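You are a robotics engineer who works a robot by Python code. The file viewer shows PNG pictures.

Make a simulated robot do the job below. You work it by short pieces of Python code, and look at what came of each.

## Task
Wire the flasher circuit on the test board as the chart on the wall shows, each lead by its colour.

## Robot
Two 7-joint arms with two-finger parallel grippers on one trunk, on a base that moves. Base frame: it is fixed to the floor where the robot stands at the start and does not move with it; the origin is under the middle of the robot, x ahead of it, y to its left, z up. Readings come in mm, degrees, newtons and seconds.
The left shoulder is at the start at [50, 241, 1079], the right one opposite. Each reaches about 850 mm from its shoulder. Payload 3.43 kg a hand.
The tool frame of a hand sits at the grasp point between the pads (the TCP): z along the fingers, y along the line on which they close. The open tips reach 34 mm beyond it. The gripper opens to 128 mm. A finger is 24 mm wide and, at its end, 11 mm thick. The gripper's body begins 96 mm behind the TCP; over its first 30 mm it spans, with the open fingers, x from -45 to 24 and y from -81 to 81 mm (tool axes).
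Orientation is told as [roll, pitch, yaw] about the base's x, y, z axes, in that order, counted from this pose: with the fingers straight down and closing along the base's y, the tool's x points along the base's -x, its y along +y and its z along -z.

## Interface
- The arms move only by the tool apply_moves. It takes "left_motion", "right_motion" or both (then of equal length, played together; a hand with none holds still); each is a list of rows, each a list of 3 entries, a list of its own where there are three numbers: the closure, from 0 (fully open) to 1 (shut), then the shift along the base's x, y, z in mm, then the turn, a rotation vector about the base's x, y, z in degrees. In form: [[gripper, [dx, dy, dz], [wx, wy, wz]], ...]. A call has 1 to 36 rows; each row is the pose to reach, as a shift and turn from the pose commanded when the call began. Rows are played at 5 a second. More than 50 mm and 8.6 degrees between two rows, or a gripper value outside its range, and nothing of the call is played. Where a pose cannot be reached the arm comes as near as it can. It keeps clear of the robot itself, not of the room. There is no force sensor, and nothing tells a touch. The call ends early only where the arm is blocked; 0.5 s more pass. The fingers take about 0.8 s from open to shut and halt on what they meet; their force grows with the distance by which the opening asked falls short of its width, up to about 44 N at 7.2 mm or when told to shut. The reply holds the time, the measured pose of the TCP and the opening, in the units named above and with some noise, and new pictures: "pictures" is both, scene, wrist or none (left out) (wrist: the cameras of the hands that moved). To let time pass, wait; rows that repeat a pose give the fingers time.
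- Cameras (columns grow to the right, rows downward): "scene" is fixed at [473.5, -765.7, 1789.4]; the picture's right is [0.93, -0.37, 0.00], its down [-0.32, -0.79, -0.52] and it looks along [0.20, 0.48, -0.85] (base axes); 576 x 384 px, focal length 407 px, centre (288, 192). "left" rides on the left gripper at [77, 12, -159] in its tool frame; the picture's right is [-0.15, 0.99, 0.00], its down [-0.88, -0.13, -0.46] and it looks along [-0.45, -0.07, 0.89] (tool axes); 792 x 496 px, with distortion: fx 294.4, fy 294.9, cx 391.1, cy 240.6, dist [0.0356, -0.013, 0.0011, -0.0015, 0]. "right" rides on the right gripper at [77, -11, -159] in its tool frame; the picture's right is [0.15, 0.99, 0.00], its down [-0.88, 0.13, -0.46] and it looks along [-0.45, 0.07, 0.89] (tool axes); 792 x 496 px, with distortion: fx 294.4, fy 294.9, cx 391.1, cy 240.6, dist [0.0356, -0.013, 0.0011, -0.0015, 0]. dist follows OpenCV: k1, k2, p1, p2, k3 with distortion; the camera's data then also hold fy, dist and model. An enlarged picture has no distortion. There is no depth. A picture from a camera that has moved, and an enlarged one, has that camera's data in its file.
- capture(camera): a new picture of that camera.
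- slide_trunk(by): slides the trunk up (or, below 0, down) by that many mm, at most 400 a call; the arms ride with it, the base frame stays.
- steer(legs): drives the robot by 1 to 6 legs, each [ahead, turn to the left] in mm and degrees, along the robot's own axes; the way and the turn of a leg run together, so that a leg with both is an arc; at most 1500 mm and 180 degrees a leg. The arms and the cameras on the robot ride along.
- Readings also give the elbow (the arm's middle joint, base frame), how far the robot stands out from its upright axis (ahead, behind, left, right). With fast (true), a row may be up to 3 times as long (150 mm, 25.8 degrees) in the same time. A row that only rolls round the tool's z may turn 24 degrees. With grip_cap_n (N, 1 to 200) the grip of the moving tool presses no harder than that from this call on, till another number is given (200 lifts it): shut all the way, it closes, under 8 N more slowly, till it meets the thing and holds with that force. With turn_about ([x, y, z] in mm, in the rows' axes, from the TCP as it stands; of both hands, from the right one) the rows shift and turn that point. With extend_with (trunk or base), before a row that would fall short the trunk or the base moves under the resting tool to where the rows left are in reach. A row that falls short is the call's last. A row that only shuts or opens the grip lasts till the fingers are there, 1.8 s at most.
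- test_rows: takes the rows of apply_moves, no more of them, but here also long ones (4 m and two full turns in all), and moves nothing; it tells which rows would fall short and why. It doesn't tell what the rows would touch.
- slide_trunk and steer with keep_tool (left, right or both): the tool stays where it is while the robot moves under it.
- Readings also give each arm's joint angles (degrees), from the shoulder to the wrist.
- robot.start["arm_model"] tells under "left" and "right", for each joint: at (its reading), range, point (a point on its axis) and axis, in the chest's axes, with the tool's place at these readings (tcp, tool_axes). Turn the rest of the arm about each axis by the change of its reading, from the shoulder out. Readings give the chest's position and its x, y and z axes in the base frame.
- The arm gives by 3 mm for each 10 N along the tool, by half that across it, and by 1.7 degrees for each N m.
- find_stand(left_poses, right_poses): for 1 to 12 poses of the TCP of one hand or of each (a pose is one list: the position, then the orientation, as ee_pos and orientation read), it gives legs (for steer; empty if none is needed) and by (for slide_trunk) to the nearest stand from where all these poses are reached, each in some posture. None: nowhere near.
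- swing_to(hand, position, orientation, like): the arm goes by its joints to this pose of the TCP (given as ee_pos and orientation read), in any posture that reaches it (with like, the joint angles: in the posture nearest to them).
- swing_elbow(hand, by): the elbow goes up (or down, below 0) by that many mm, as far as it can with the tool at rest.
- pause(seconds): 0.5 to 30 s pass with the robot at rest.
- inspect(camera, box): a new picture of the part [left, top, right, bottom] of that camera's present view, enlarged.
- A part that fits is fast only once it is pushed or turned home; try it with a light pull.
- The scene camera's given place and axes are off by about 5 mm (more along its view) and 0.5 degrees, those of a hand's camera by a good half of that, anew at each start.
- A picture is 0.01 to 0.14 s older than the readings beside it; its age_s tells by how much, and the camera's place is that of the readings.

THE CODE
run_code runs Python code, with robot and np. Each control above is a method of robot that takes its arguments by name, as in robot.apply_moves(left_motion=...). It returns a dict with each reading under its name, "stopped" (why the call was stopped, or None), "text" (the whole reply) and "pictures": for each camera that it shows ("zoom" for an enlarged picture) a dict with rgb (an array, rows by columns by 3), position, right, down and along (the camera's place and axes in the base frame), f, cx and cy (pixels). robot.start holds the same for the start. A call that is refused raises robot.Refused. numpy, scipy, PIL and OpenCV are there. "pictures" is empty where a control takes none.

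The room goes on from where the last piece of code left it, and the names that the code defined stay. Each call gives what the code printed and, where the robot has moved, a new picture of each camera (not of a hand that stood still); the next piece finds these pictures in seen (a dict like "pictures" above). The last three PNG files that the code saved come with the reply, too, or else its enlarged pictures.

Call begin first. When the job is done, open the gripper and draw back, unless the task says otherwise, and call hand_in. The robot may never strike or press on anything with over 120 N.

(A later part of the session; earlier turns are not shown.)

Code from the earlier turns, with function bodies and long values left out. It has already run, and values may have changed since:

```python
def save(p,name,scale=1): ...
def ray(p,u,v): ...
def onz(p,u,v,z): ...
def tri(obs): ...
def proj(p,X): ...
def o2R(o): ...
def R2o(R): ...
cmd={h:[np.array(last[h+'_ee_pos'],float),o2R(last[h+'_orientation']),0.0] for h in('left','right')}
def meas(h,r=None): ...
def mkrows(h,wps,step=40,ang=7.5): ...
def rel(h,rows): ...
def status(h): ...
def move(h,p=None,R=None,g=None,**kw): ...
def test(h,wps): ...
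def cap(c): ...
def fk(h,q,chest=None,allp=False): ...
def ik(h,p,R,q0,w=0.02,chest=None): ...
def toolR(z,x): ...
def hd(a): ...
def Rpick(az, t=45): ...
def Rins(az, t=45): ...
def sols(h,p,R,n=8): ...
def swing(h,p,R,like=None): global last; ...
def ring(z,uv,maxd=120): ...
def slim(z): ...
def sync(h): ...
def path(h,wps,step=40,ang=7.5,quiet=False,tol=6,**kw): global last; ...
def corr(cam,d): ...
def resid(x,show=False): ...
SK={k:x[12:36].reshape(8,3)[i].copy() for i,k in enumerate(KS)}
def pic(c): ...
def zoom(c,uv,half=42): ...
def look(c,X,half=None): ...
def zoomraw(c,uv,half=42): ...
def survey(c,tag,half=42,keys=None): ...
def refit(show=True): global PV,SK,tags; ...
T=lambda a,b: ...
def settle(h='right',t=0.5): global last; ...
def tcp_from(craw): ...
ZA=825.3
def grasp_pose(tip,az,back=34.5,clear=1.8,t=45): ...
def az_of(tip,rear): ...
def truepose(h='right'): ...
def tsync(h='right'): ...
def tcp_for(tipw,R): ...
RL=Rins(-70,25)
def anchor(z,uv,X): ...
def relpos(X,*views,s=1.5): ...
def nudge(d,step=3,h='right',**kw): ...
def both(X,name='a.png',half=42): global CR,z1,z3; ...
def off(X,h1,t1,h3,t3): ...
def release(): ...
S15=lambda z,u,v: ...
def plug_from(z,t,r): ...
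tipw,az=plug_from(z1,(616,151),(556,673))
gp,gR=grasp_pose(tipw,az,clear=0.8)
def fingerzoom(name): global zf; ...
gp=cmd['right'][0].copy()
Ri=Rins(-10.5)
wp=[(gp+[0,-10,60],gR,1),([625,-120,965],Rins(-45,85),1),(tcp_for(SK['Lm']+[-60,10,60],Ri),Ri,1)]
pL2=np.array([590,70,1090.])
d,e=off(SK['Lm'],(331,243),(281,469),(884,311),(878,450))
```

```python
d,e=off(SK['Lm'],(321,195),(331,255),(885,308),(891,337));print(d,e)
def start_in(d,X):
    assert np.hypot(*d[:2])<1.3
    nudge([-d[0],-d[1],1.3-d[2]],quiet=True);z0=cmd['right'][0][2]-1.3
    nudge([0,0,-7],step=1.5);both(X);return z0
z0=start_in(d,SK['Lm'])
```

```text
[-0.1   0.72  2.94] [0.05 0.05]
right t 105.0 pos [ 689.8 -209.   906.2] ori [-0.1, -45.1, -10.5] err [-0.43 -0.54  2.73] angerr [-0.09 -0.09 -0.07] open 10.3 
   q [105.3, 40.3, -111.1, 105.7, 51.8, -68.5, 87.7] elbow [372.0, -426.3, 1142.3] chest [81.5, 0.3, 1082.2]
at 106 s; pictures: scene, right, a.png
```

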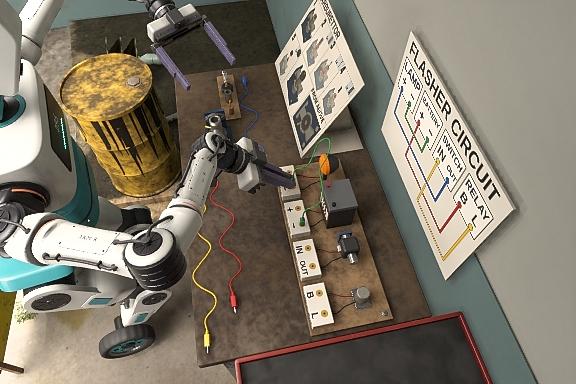

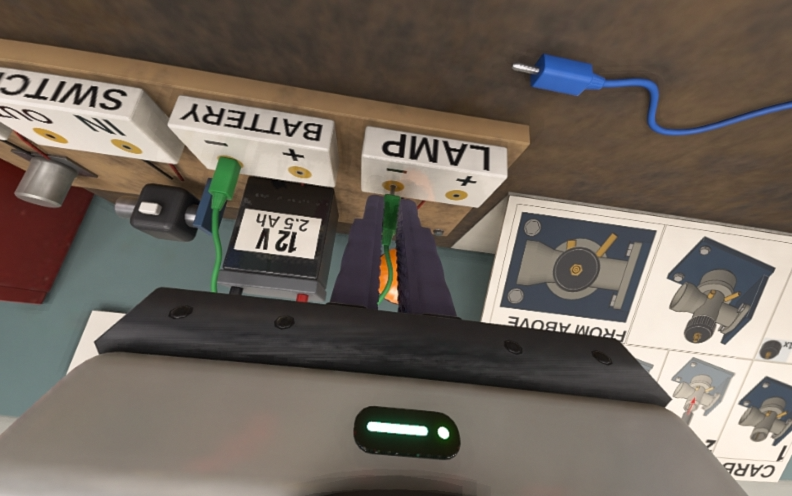

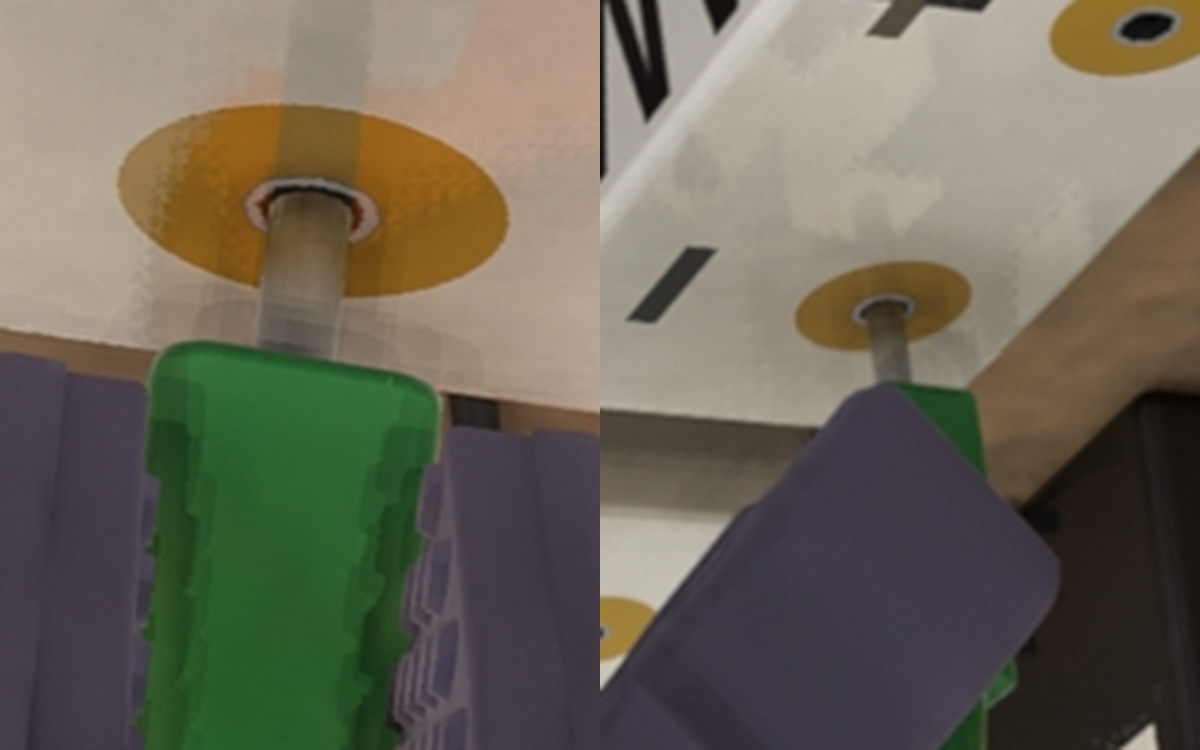

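```python
def push_home(X):
    nudge([0,0,-13.5],step=1.5);both(X,'a.png')
    nudge([0,0,-3.5],step=1);both(X,'b.png')
    nudge([0,0,9.5],step=2);both(X,'c.png')
push_home(SK['Lm'])
```

```text
right t 107.7 pos [ 689.8 -208.4  895.2] ori [-0.2, -45.5, -10.4] err [-0.43  0.06  5.23] angerr [-0.23 -0.47 -0.04] open 10.3 
   q [103.9, 40.3, -111.4, 106.0, 49.5, -68.1, 89.1] elbow [372.9, -425.8, 1133.8] chest [80.2, -0.7, 1081.9]
OFF time_s: 109.1
left_ee_pos: [586.2, 72.2, 1092.4]
left_orientation: [0.8, -65.0, -70.8]
left_opening: 127.8
left_joint angles: [111.1, 56.0, -96.7, 105.6, -45.1, 37.8, 145.8]
left_elbow: [307.3, 488.0, 1148.7]
right_ee_pos: [689.6, -208.4, 894.8]
right_orientation: [0.0, -45.9, -10.5]
right_opening: 10.3
right_joint angles: [103.7, 40.3, -111.4, 106.1, 49.0, -68.2, 89.3]
right_elbow: [375.3, -428.8, 1132.8]
right joints allow a turn about the tool's z of: [170.0, -280.0]
trunk travel left (down, up): [-253.0, 148.0]
robot x, y, heading: [79.7, 0.5, -0.2]
stands out: [643.0, 280.0, 552.0, 495.0]
chest position: [78.6, -0.1, 1080.3]
chest axes: [[1.0, -0.0001, 0.0016], [0.0001, 1.0, -0.0005], [-0.0016, 0.0005, 1.0]]
right t 109.1 pos [ 689.6 -208.4  894.8] ori [0.0, -45.9, -10.5] err [-0.63  0.06  8.33] angerr [-0.16 -0.88 -0.  ] open 10.3 
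   q [103.7, 40.3, -111.4, 106.1, 49.0, -68.2, 89.3] elbow [375.3, -428.8, 1132.8] chest [78.6, -0.1, 1080.3]
right t 110.8 pos [ 689.9 -208.5  895.5] ori [-0.1, -44.8, -10.5] err [-0.33 -0.04 -0.47] angerr [-0.03  0.21 -0.07] open 10.3 
   q [104.3, 40.2, -111.8, 105.6, 50.6, -67.6, 88.6] elbow [375.1, -426.9, 1139.9] chest [81.5, -0.1, 1082.5]
at 111 s; pictures: scene, right, a.png, b.png, c.png
```

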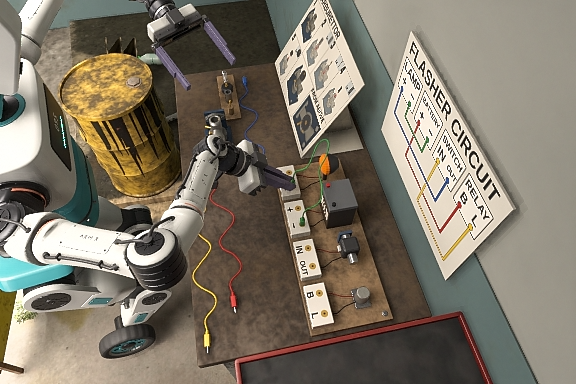

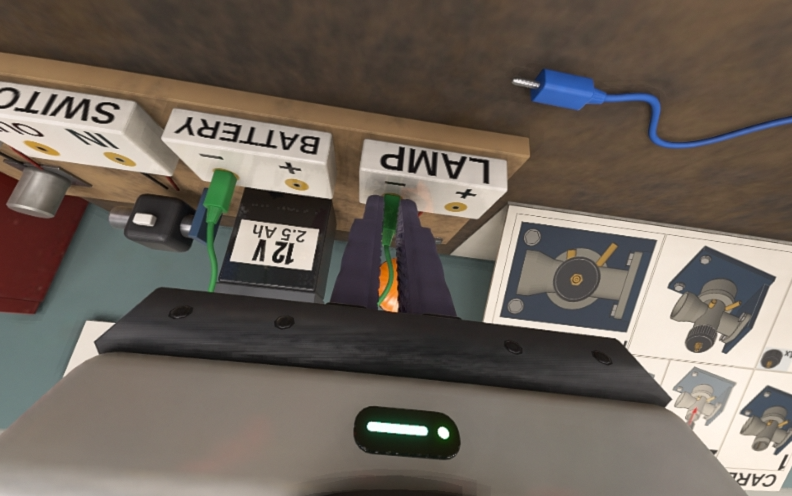

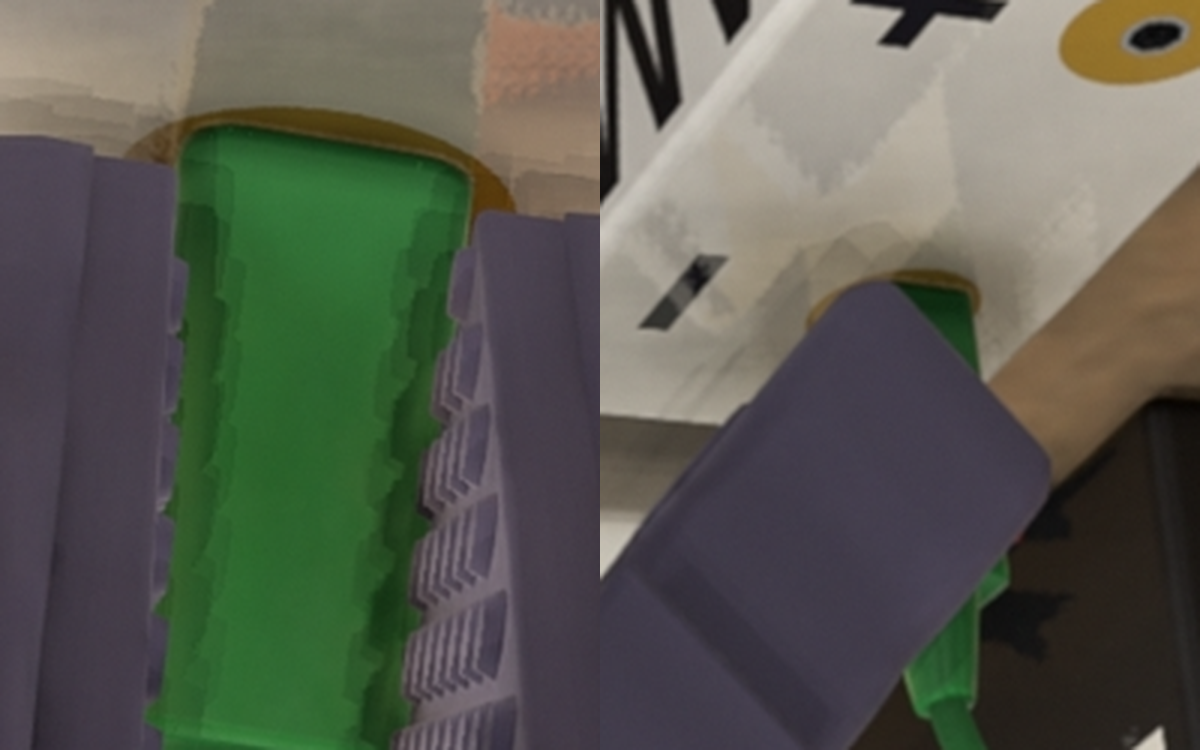

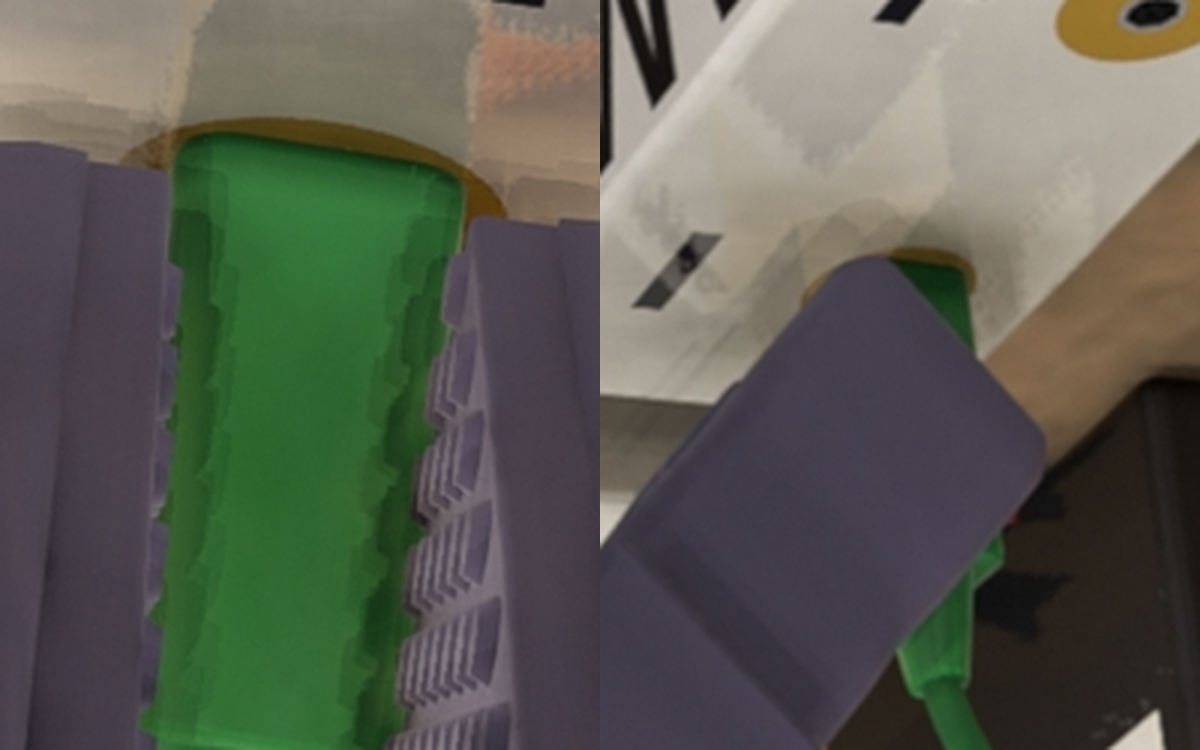

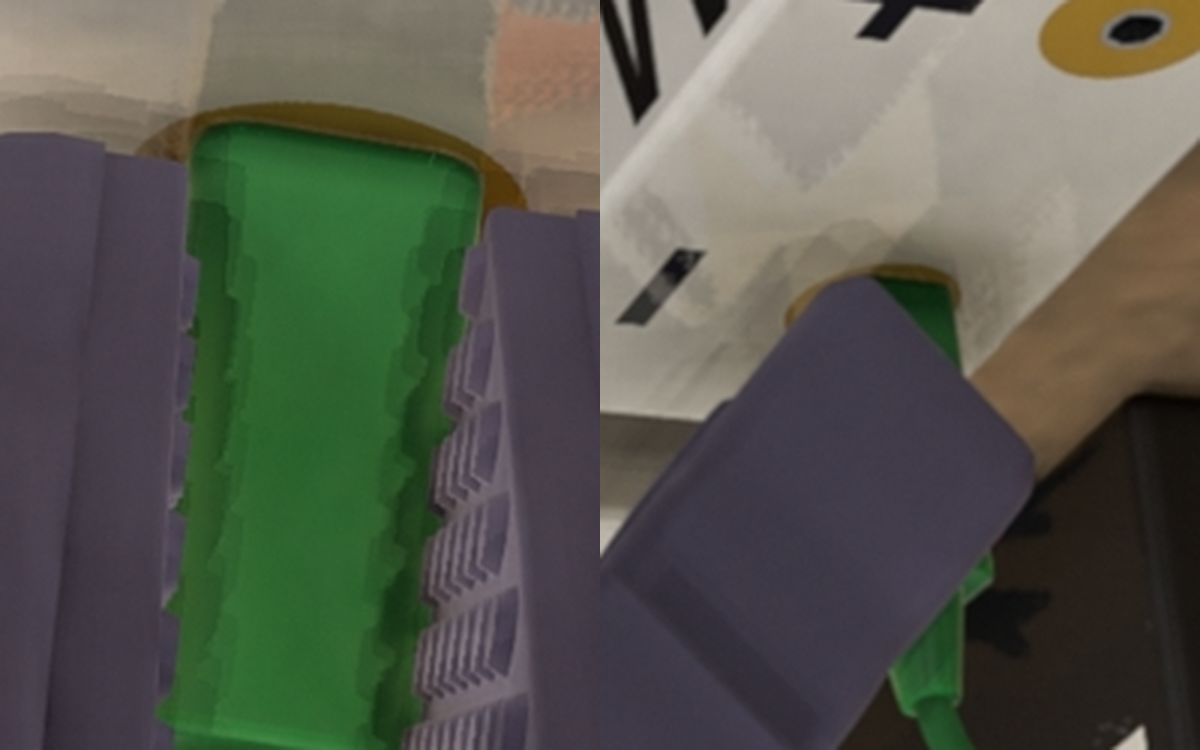

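```python
nudge([0,0,-2]);release()
save(zoom('scene',(300,190),60),'a.png',2)
pLpark=np.array([520,220,1190.])
move('left',pLpark,RL)
g=np.array([533.3,-55.6,ZA]);az=80
gp,gR=grasp_pose(g+hd(az)*27,az)
wp=[([570,-200,1010],Rins(-30,65),0.76),([530,-160,1010],Rpick(az+30,10),0.76),(gp+[0,0,70],gR,0.76)]
test('right',wp+[(gp,gR,None)])
```

```text
right t 111.7 pos [ 689.8 -208.5  895.4] ori [-0.1, -44.9, -10.5] err [-0.43 -0.04  1.43] angerr [-0.05  0.11 -0.07] open 10.3 
   q [104.2, 40.2, -111.8, 105.7, 50.4, -67.6, 88.7] elbow [375.1, -426.9, 1139.9] chest [81.4, -0.2, 1082.7]
right t 115.2 pos [ 641.4 -201.7  944.9] ori [0.0, -45.0, -10.5] err [-0.16 -2.26  1.43] angerr [ 0. -0. -0.] open 30.0 
   q [111.8, 43.4, -109.5, 116.5, 56.3, -75.3, 90.3] elbow [352.8, -440.9, 1163.5] chest [80.3, -0.4, 1080.0]
left t 117.2 pos [ 516.6  224.7 1189.9] ori [0.7, -65.1, -70.7] err [-3.4  4.7 -0.1] angerr [ 0.01 -0.31 -0.07] open 127.8 
   q [120.7, 75.5, -86.4, 101.1, -35.5, 67.5, 143.1] elbow [212.9, 536.5, 1130.4] chest [80.5, -0.5, 1079.9]
every row is in reach
at 117 s; pictures: scene, right, left, a.png
```

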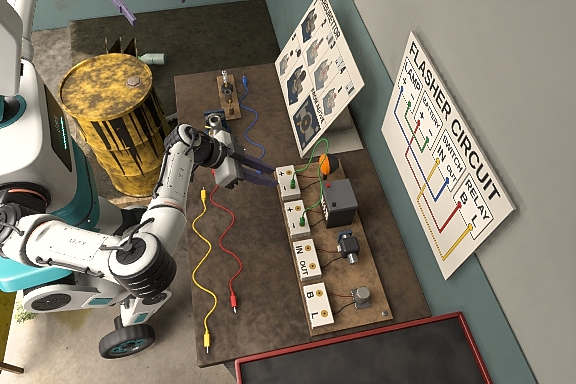

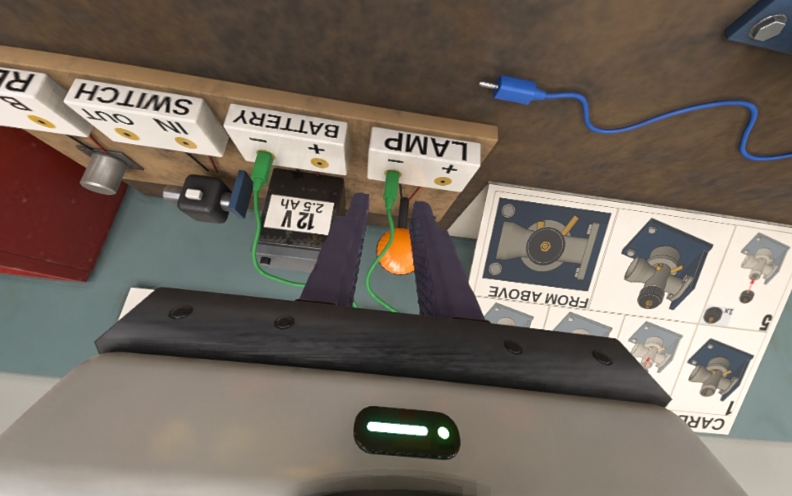

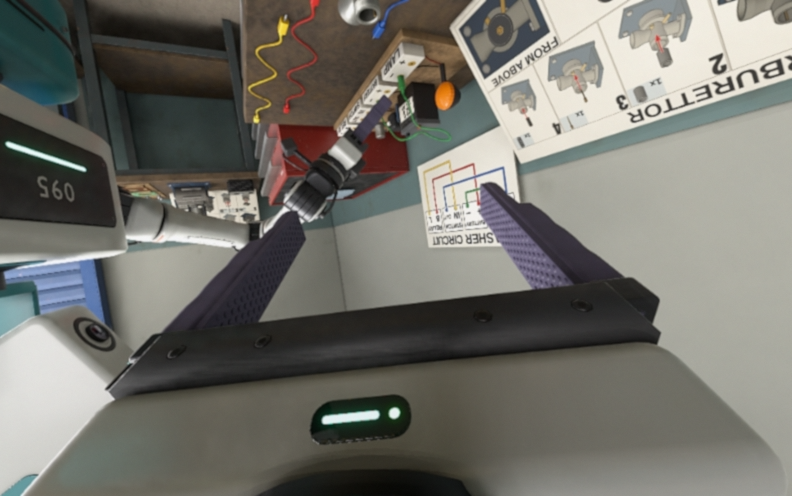

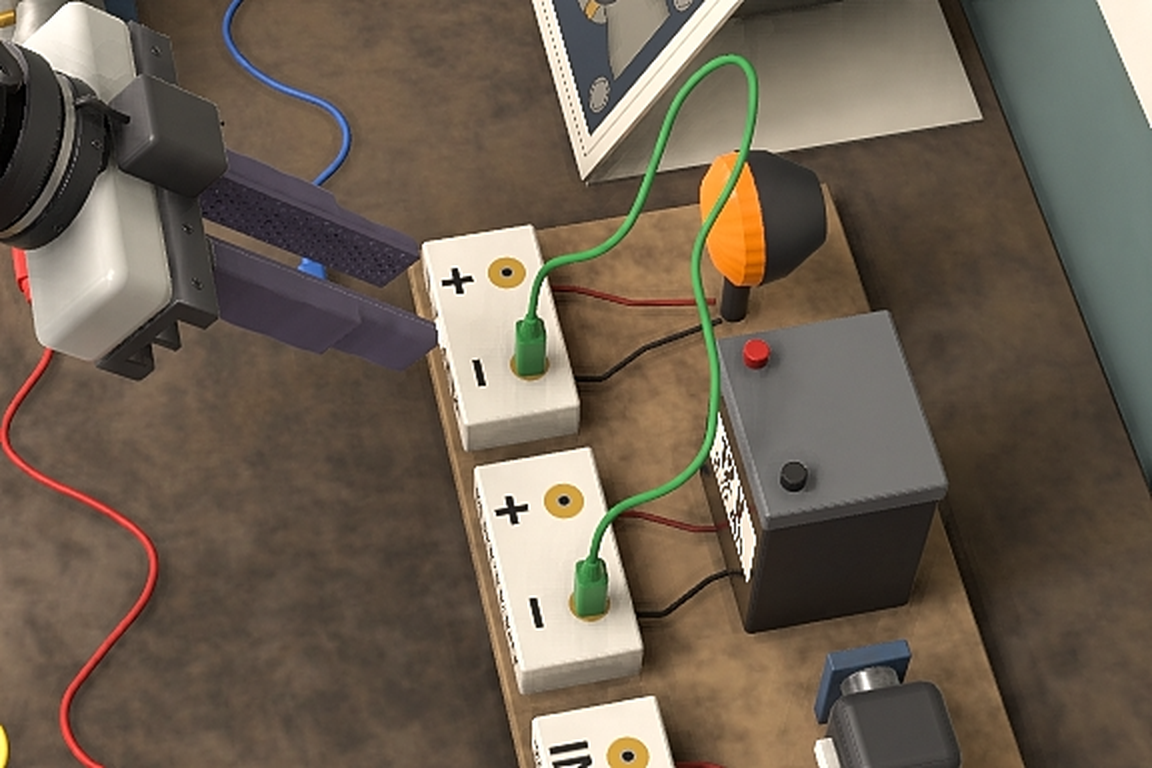

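```python
sync('left')
path('right',wp);settle()
z1=look('right',g);save(z1,'a.png',1.5)
```

```text
right t 121.5 pos [529.9 -79.8 925.9] ori [0.1, 44.9, -100.2] err [ 1.1  -1.58  2.57] angerr [-0.11 -0.05 -0.27] open 30.0 
   q [96.6, 55.5, -95.6, 113.1, 114.6, -47.6, 149.0] elbow [321.8, -483.5, 1099.2] chest [81.0, 0.6, 1079.3]
at 122 s; pictures: scene, right, a.png
```

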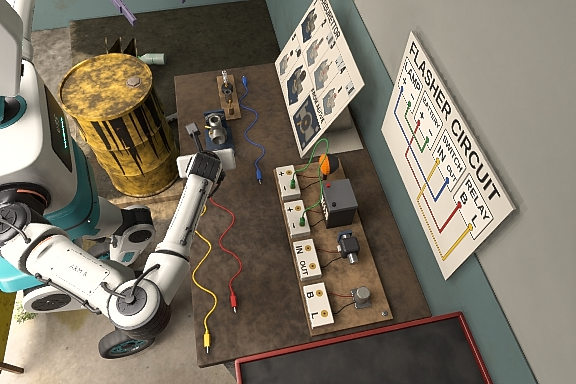

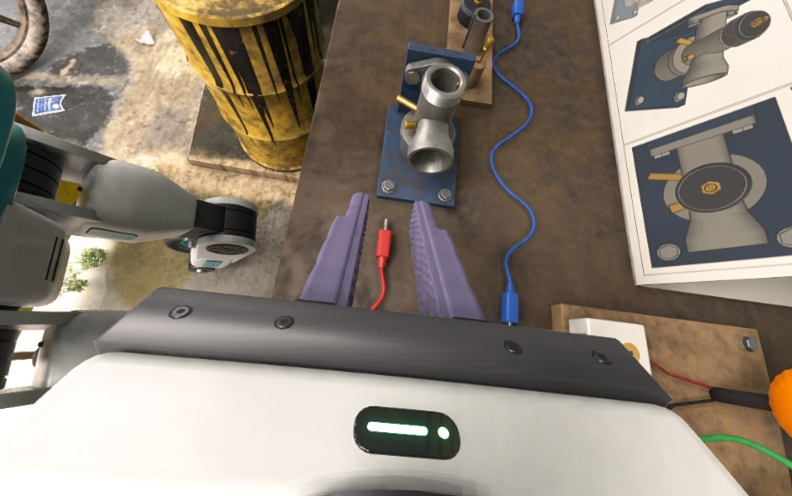

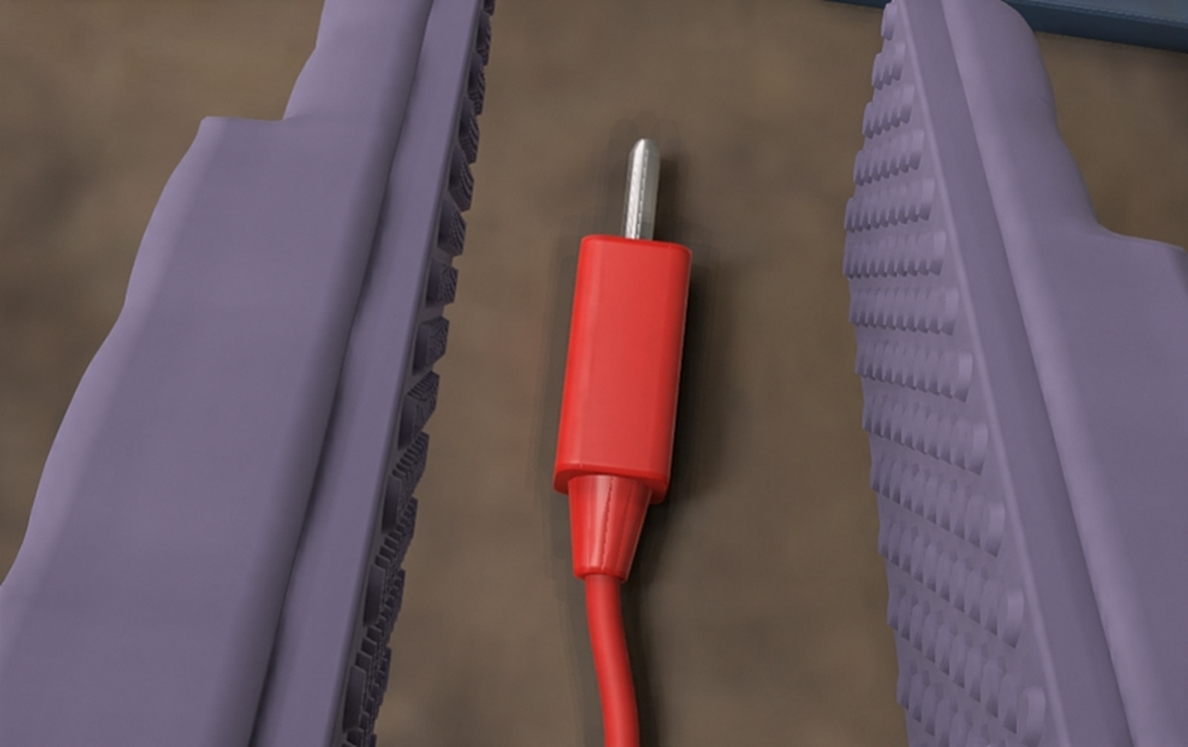

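```python
def descend(z,t,r,g=0.78):
    global gp,gR,az,tipw
    tipw,az=plug_from(z,t,r)
    dc=truepose()[0]-cmd['right'][0]
    gp,gR=grasp_pose(tipw,az,clear=1.0)
    move('right',gp+[0,0,15]-dc,gR,g,step=20,quiet=True);settle()
    dc2=(truepose()[0]-cmd['right'][0]+dc)/2;print(dc,dc2)
    move('right',gp-dc2,gR,g,step=5);settle();print(truepose()[0]-gp)
    fingerzoom('a.png')
descend(z1,(646,140),(601,572))
```

```text
tip [540.98 -28.88 825.3 ] len 49.22282502233965 az 80.37639772193877
[1.01 0.06 0.71] [-0.09  0.12 -0.05]
right t 124.8 pos [533.  -80.  852.8] ori [0.1, 45.1, -99.5] err [ 0.79 -1.73  0.23] angerr [ 0.09 -0.09  0.05] open 28.2 
   q [87.6, 54.3, -98.9, 110.9, 110.1, -40.7, 143.3] elbow [329.1, -479.0, 1070.7] chest [79.8, 0.4, 1082.9]
[-0.26 -0.44  1.05]
at 125 s; pictures: scene, right, a.png
```

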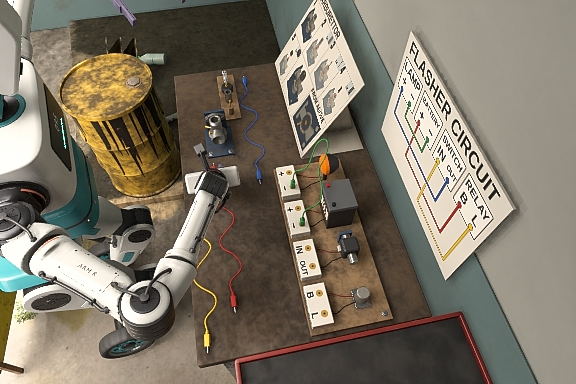

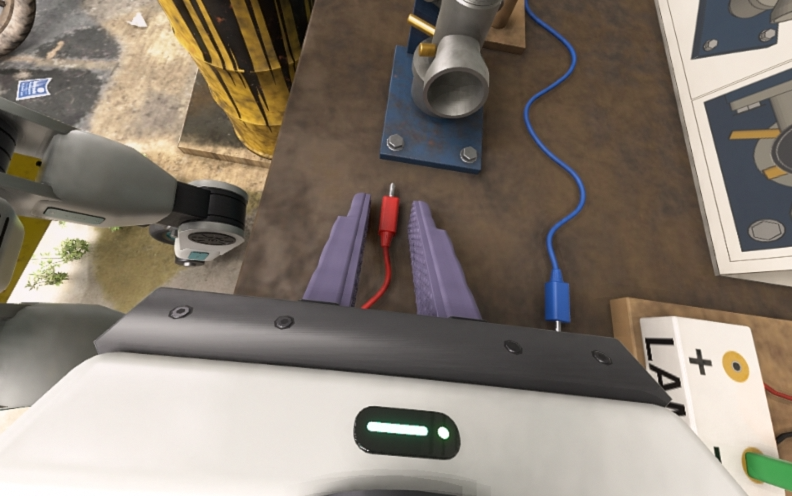

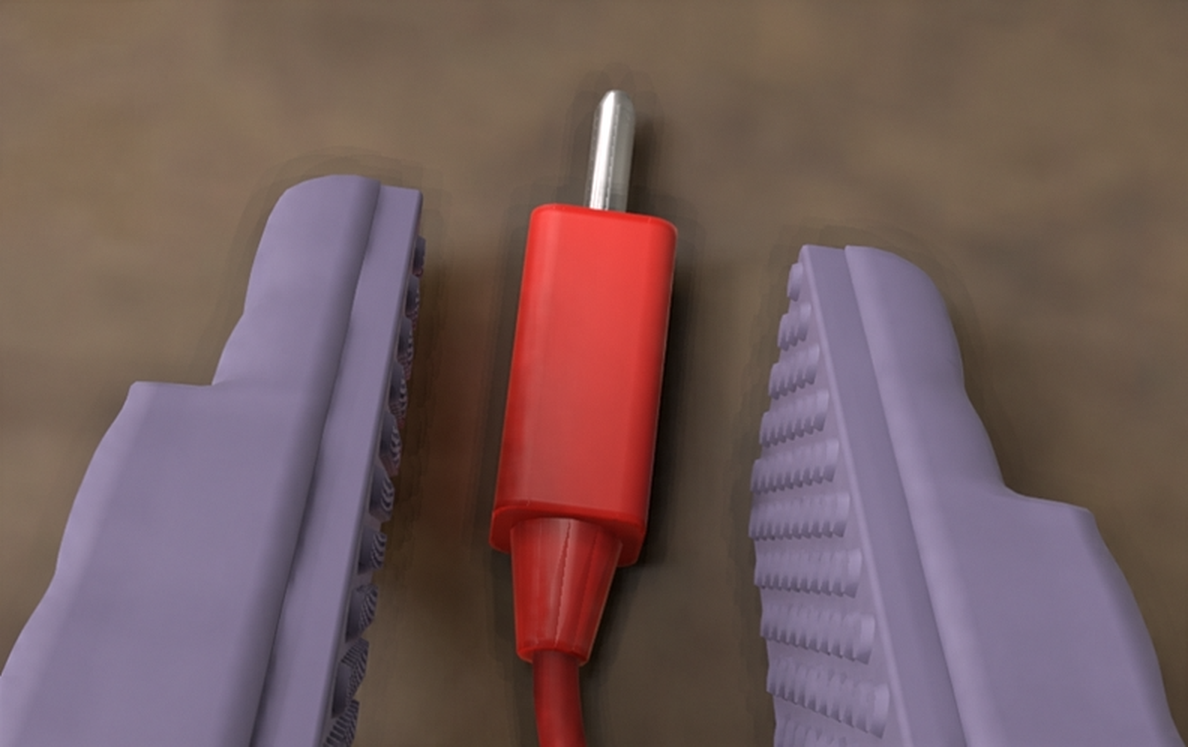

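```python
move('right',g=1.0);settle();fingerzoom('a.png');gp=cmd['right'][0].copy()
wp=[(gp+[0,-5,55],gR,1),([590,-130,960],Rins(-55,85),1),(tcp_for(SK['Bp']+[-65,25,45],Ri),Ri,1)]
test('right',wp)
path('right',wp,step=25,ang=6)
save(zoom('scene',(270,240),80),'b.png',2)
```

```text
right t 126.1 pos [532.9 -80.  852.9] ori [0.1, 45.1, -99.5] err [ 0.69 -1.73  0.33] angerr [ 0.09 -0.09  0.05] open 10.3 
   q [87.6, 54.3, -98.9, 110.9, 110.1, -40.7, 143.4] elbow [329.1, -479.0, 1070.7] chest [79.8, 0.4, 1082.9]
every row is in reach
right t 132.1 pos [ 610.2 -250.4  954.8] ori [-0.2, -44.7, -10.6] err [-0.4   0.05  0.43] angerr [-0.08  0.32 -0.24] open 10.2 
   q [117.9, 54.5, -113.4, 124.5, 57.7, -74.3, 86.6] elbow [307.4, -483.2, 1163.0] chest [80.5, 0.1, 1081.4]
at 132 s; pictures: scene, right, a.png, b.png
```

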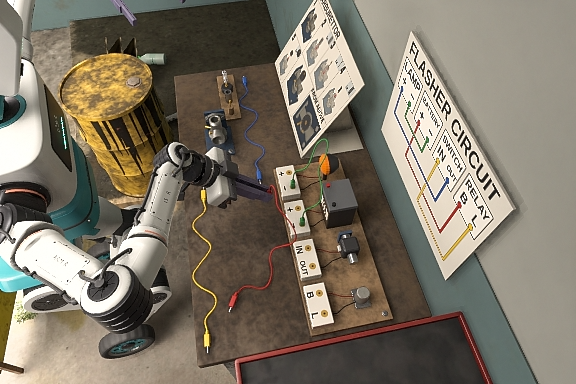

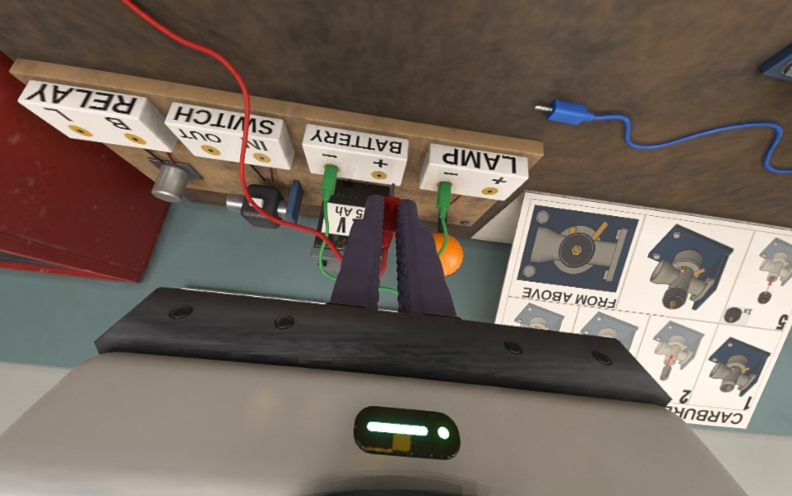

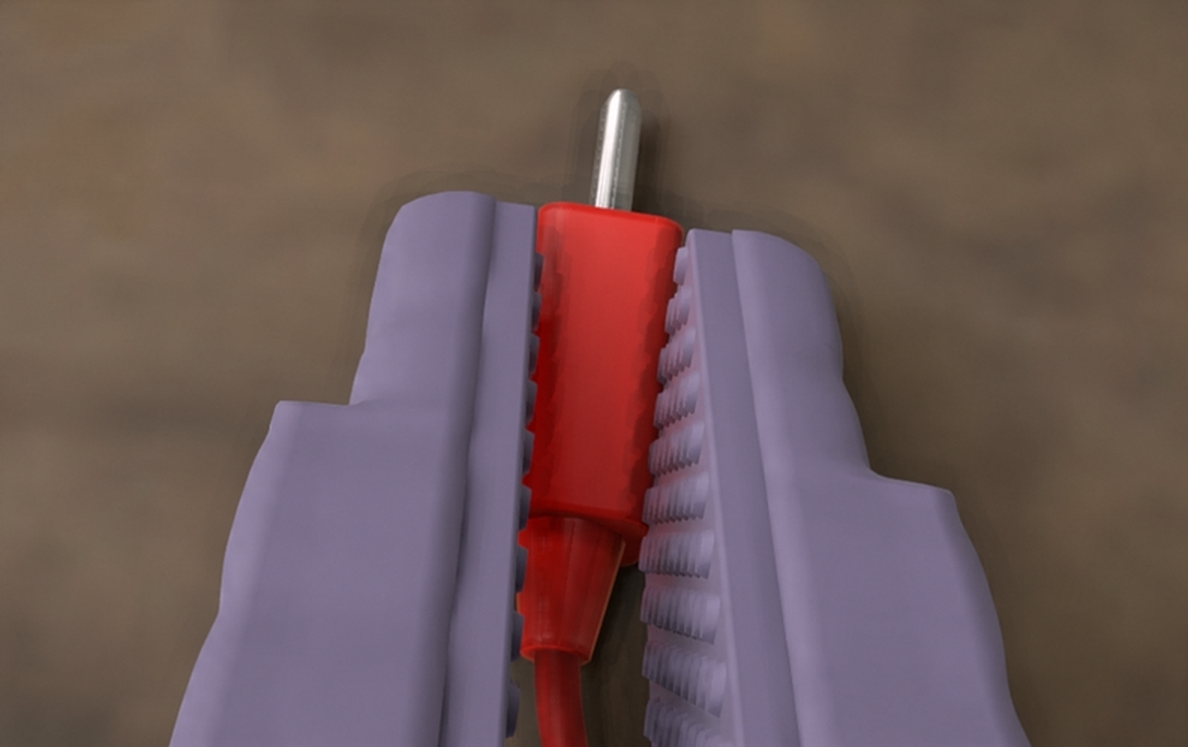

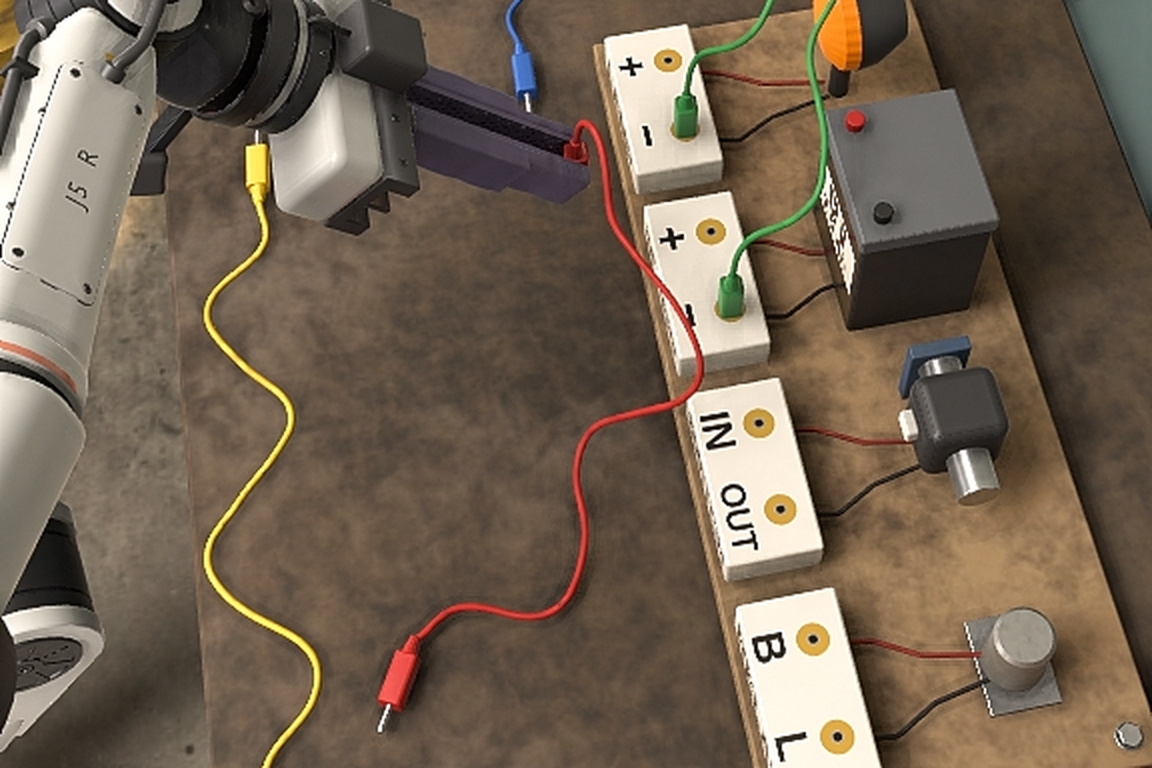

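```python
path('right',[(tcp_for(SK['Bp']+[-35,6,20],Ri),Ri,1),(tcp_for(SK['Bp']+[0,0,12],Ri),Ri,1)],step=12);settle()
move('left',[590,20,1090],RL);settle('left')
both(SK['Bp'])
```

```text
right t 134.2 pos [ 676.1 -276.1  921.8] ori [-0.1, -44.8, -10.6] err [ 0.5  -0.65  0.43] angerr [-0.03  0.21 -0.17] open 10.2 
   q [113.0, 51.5, -116.8, 110.2, 55.1, -63.6, 80.9] elbow [325.1, -473.8, 1153.7] chest [80.3, 0.4, 1079.5]
OFF time_s: 136.4
left_ee_pos: [595.3, 16.3, 1091.0]
left_orientation: [-0.7, -65.0, -69.3]
left_opening: 127.8
left_joint angles: [112.7, 47.1, -99.0, 103.9, -49.0, 32.0, 153.4]
left_elbow: [339.5, 455.4, 1165.1]
right_ee_pos: [675.6, -276.1, 922.0]
right_orientation: [-0.1, -44.8, -10.6]
right_opening: 10.2
right_joint angles: [113.0, 51.5, -116.8, 110.3, 55.1, -63.6, 81.0]
right_elbow: [323.9, -473.6, 1156.2]
left joints allow a turn about the tool's z of: [340.0, -80.0]
trunk travel left (down, up): [-253.0, 148.0]
robot x, y, heading: [79.7, 0.5, -0.2]
stands out: [629.0, 280.0, 520.0, 543.0]
chest position: [80.1, 0.4, 1079.5]
chest axes: [[1.0, 0.0001, 0.0002], [-0.0001, 1.0, -0.0001], [-0.0002, 0.0001, 1.0]]
left t 136.4 pos [ 595.3   16.3 1091. ] ori [-0.7, -65.0, -69.3] err [ 5.3 -3.7  1. ] angerr [-0.1   0.28  0.07] open 127.8 
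   q [112.7, 47.1, -99.0, 103.9, -49.0, 32.0, 153.4] elbow [339.5, 455.4, 1165.1] chest [80.1, 0.4, 1079.5]
at 137 s; pictures: scene, right, left, a.png
```

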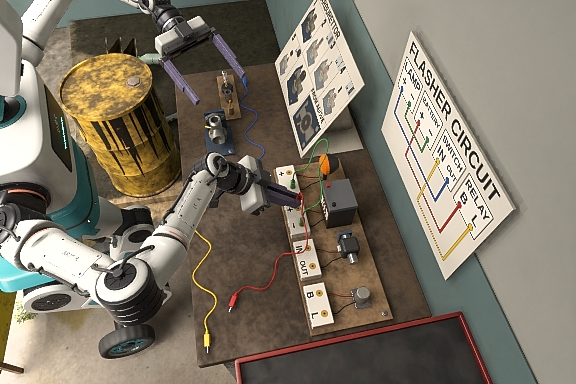

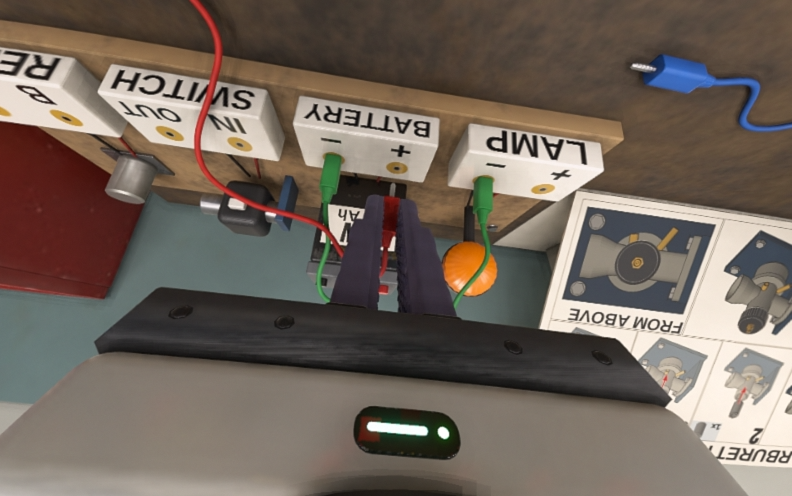

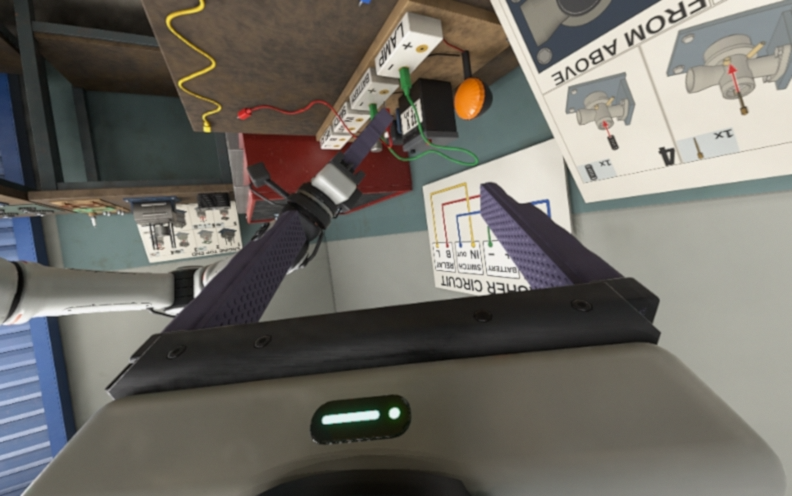

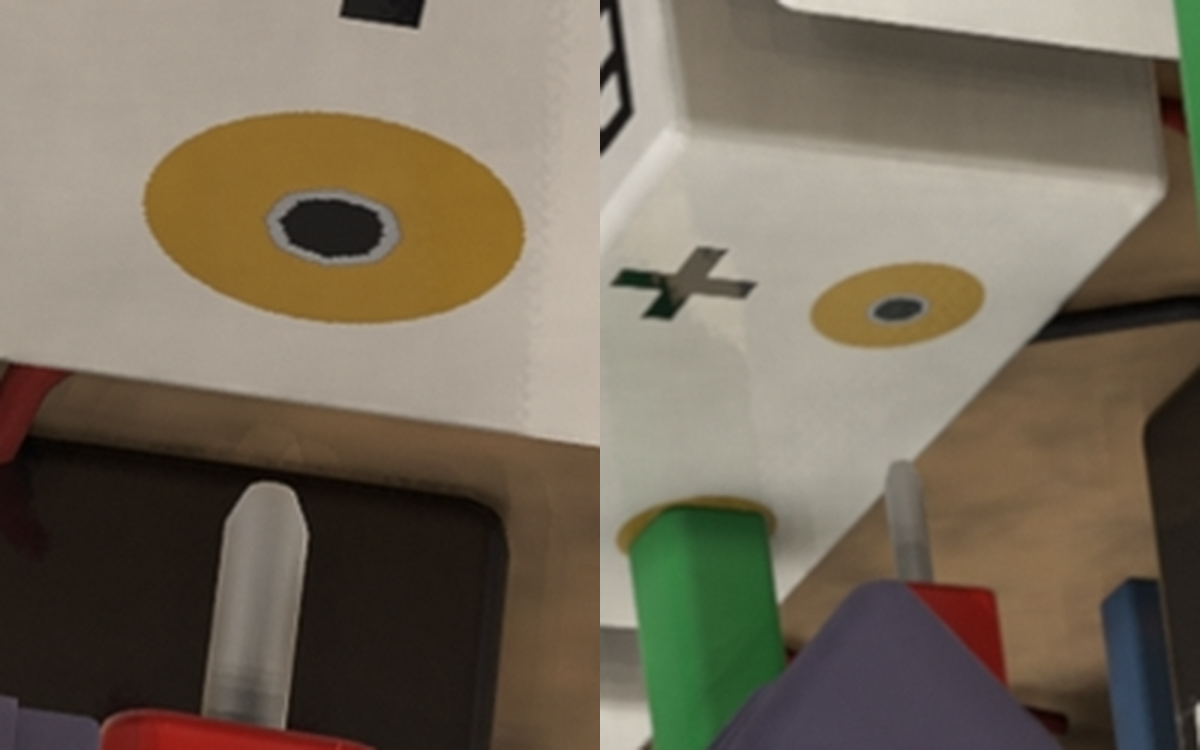

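```python
X=SK['Bp'];d,e=off(X,(333,228),(271,489),(898,309),(902,463));print(d,e)
nudge([-d[0],-d[1],3-d[2]]);both(X)
```

```text
[-1.13 -1.27 13.52] [0.08 0.08]
right t 138.1 pos [ 676.8 -275.7  911.6] ori [-0.1, -44.8, -10.6] err [ 0.06 -1.52  0.75] angerr [-0.03  0.21 -0.17] open 10.2 
   q [111.5, 51.2, -117.0, 110.2, 53.4, -63.0, 82.2] elbow [327.3, -470.5, 1148.6] chest [80.2, 0.2, 1079.5]
at 139 s; pictures: scene, right, a.png
```

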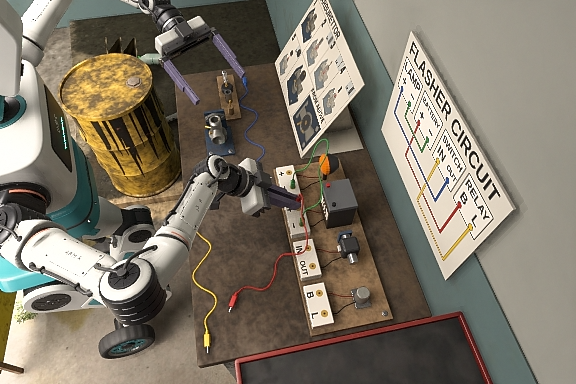

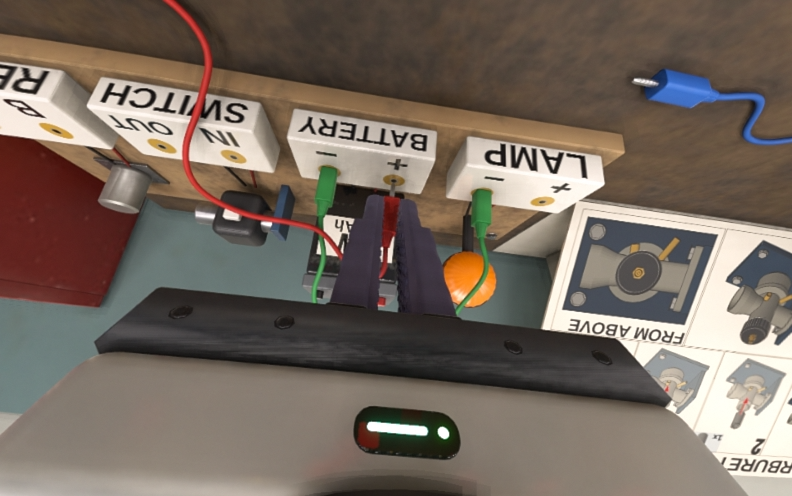

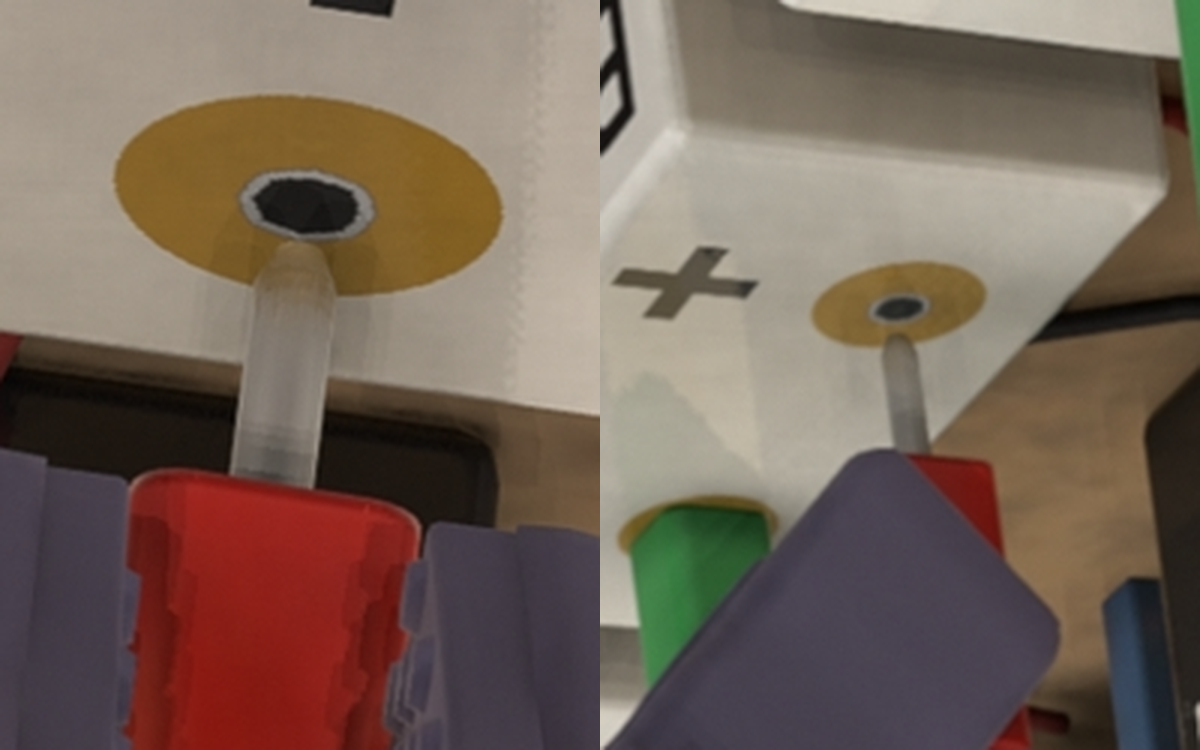

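```python
d,e=off(X,(307,205),(298,246),(899,308),(899,336));print(d,e)
z0=start_in(d,X)
```

```text
[-0.35 -0.17  2.34] [0.15 0.15]
right t 140.8 pos [ 676.5 -275.5  905.8] ori [-0.1, -45.2, -10.6] err [-0.58 -1.49  2.99] angerr [-0.11 -0.18 -0.17] open 10.2 
   q [110.5, 51.2, -117.2, 110.3, 51.8, -62.8, 83.3] elbow [327.6, -470.3, 1144.5] chest [80.2, 0.3, 1079.5]
at 141 s; pictures: scene, right, a.png
```

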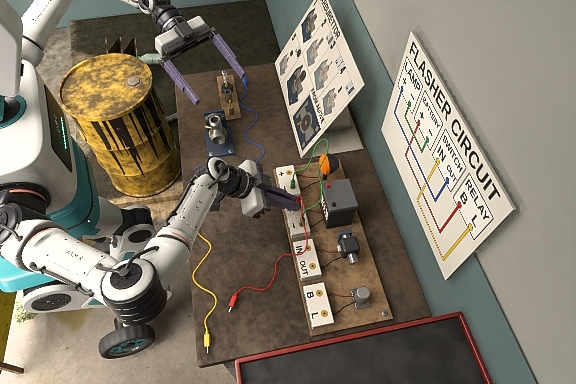

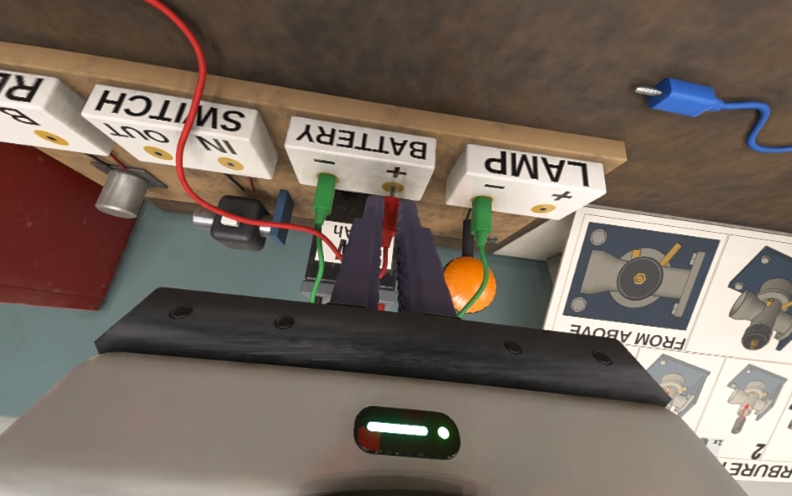

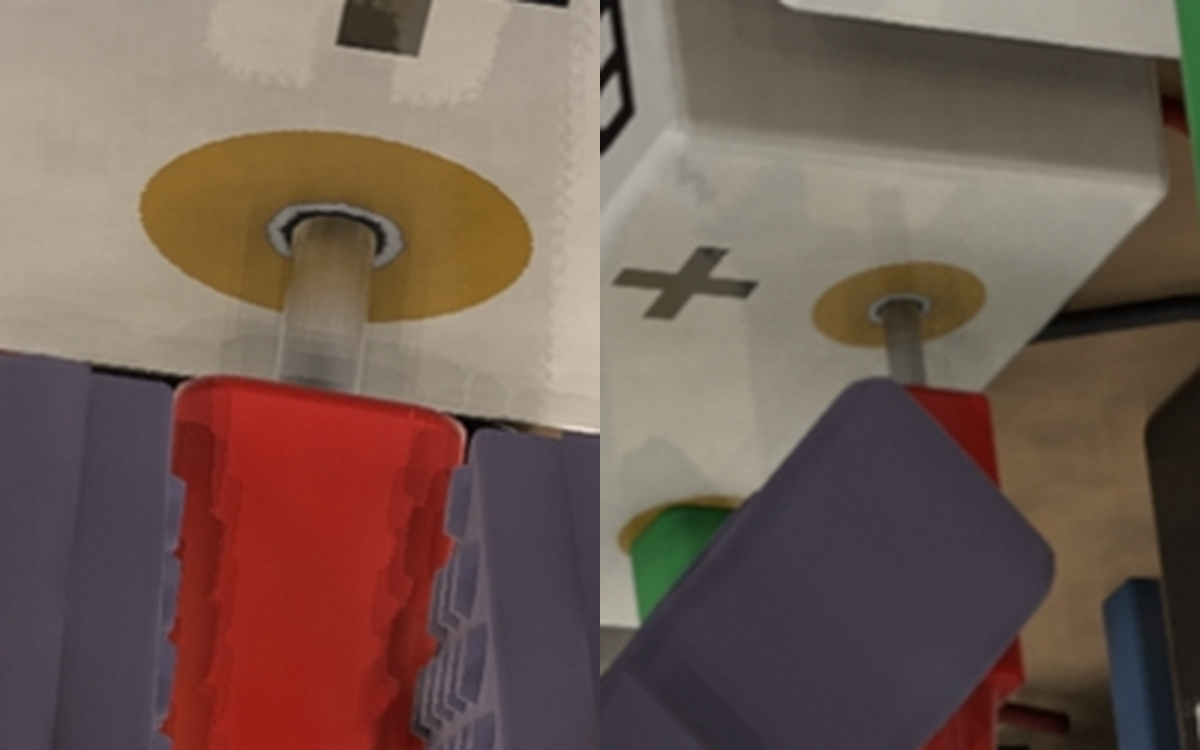

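```python
def push_home(X):
    nudge([0,0,-13.5],step=1.5,tol=12)
    nudge([0,0,-3],step=1,tol=12);both(X,'a.png')
    nudge([0,0,9.5],step=2);both(X,'b.png')
push_home(X)
```

```text
right t 143.4 pos [ 676.5 -274.8  895.1] ori [-0.1, -45.4, -10.5] err [-0.58 -0.79  5.79] angerr [-0.14 -0.38 -0.07] open 10.2 
   q [108.8, 51.0, -117.3, 110.2, 49.7, -62.3, 84.5] elbow [333.6, -470.8, 1137.7] chest [79.8, 0.3, 1078.8]
right t 144.6 pos [ 676.4 -274.8  895. ] ori [-0.2, -45.5, -10.6] err [-0.68 -0.79  8.69] angerr [-0.23 -0.47 -0.24] open 10.2 
   q [108.7, 51.0, -117.3, 110.3, 49.4, -62.4, 84.7] elbow [331.4, -469.7, 1138.2] chest [79.7, 0.2, 1078.8]
right t 146.3 pos [ 676.7 -274.9  895.3] ori [-0.3, -45.0, -10.5] err [-0.38 -0.89 -0.51] angerr [-0.21  0.04 -0.21] open 10.2 
   q [108.9, 51.1, -117.0, 110.3, 50.3, -62.5, 84.0] elbow [329.7, -471.3, 1140.4] chest [81.9, -0.5, 1079.6]
at 147 s; pictures: scene, right, a.png, b.png
```

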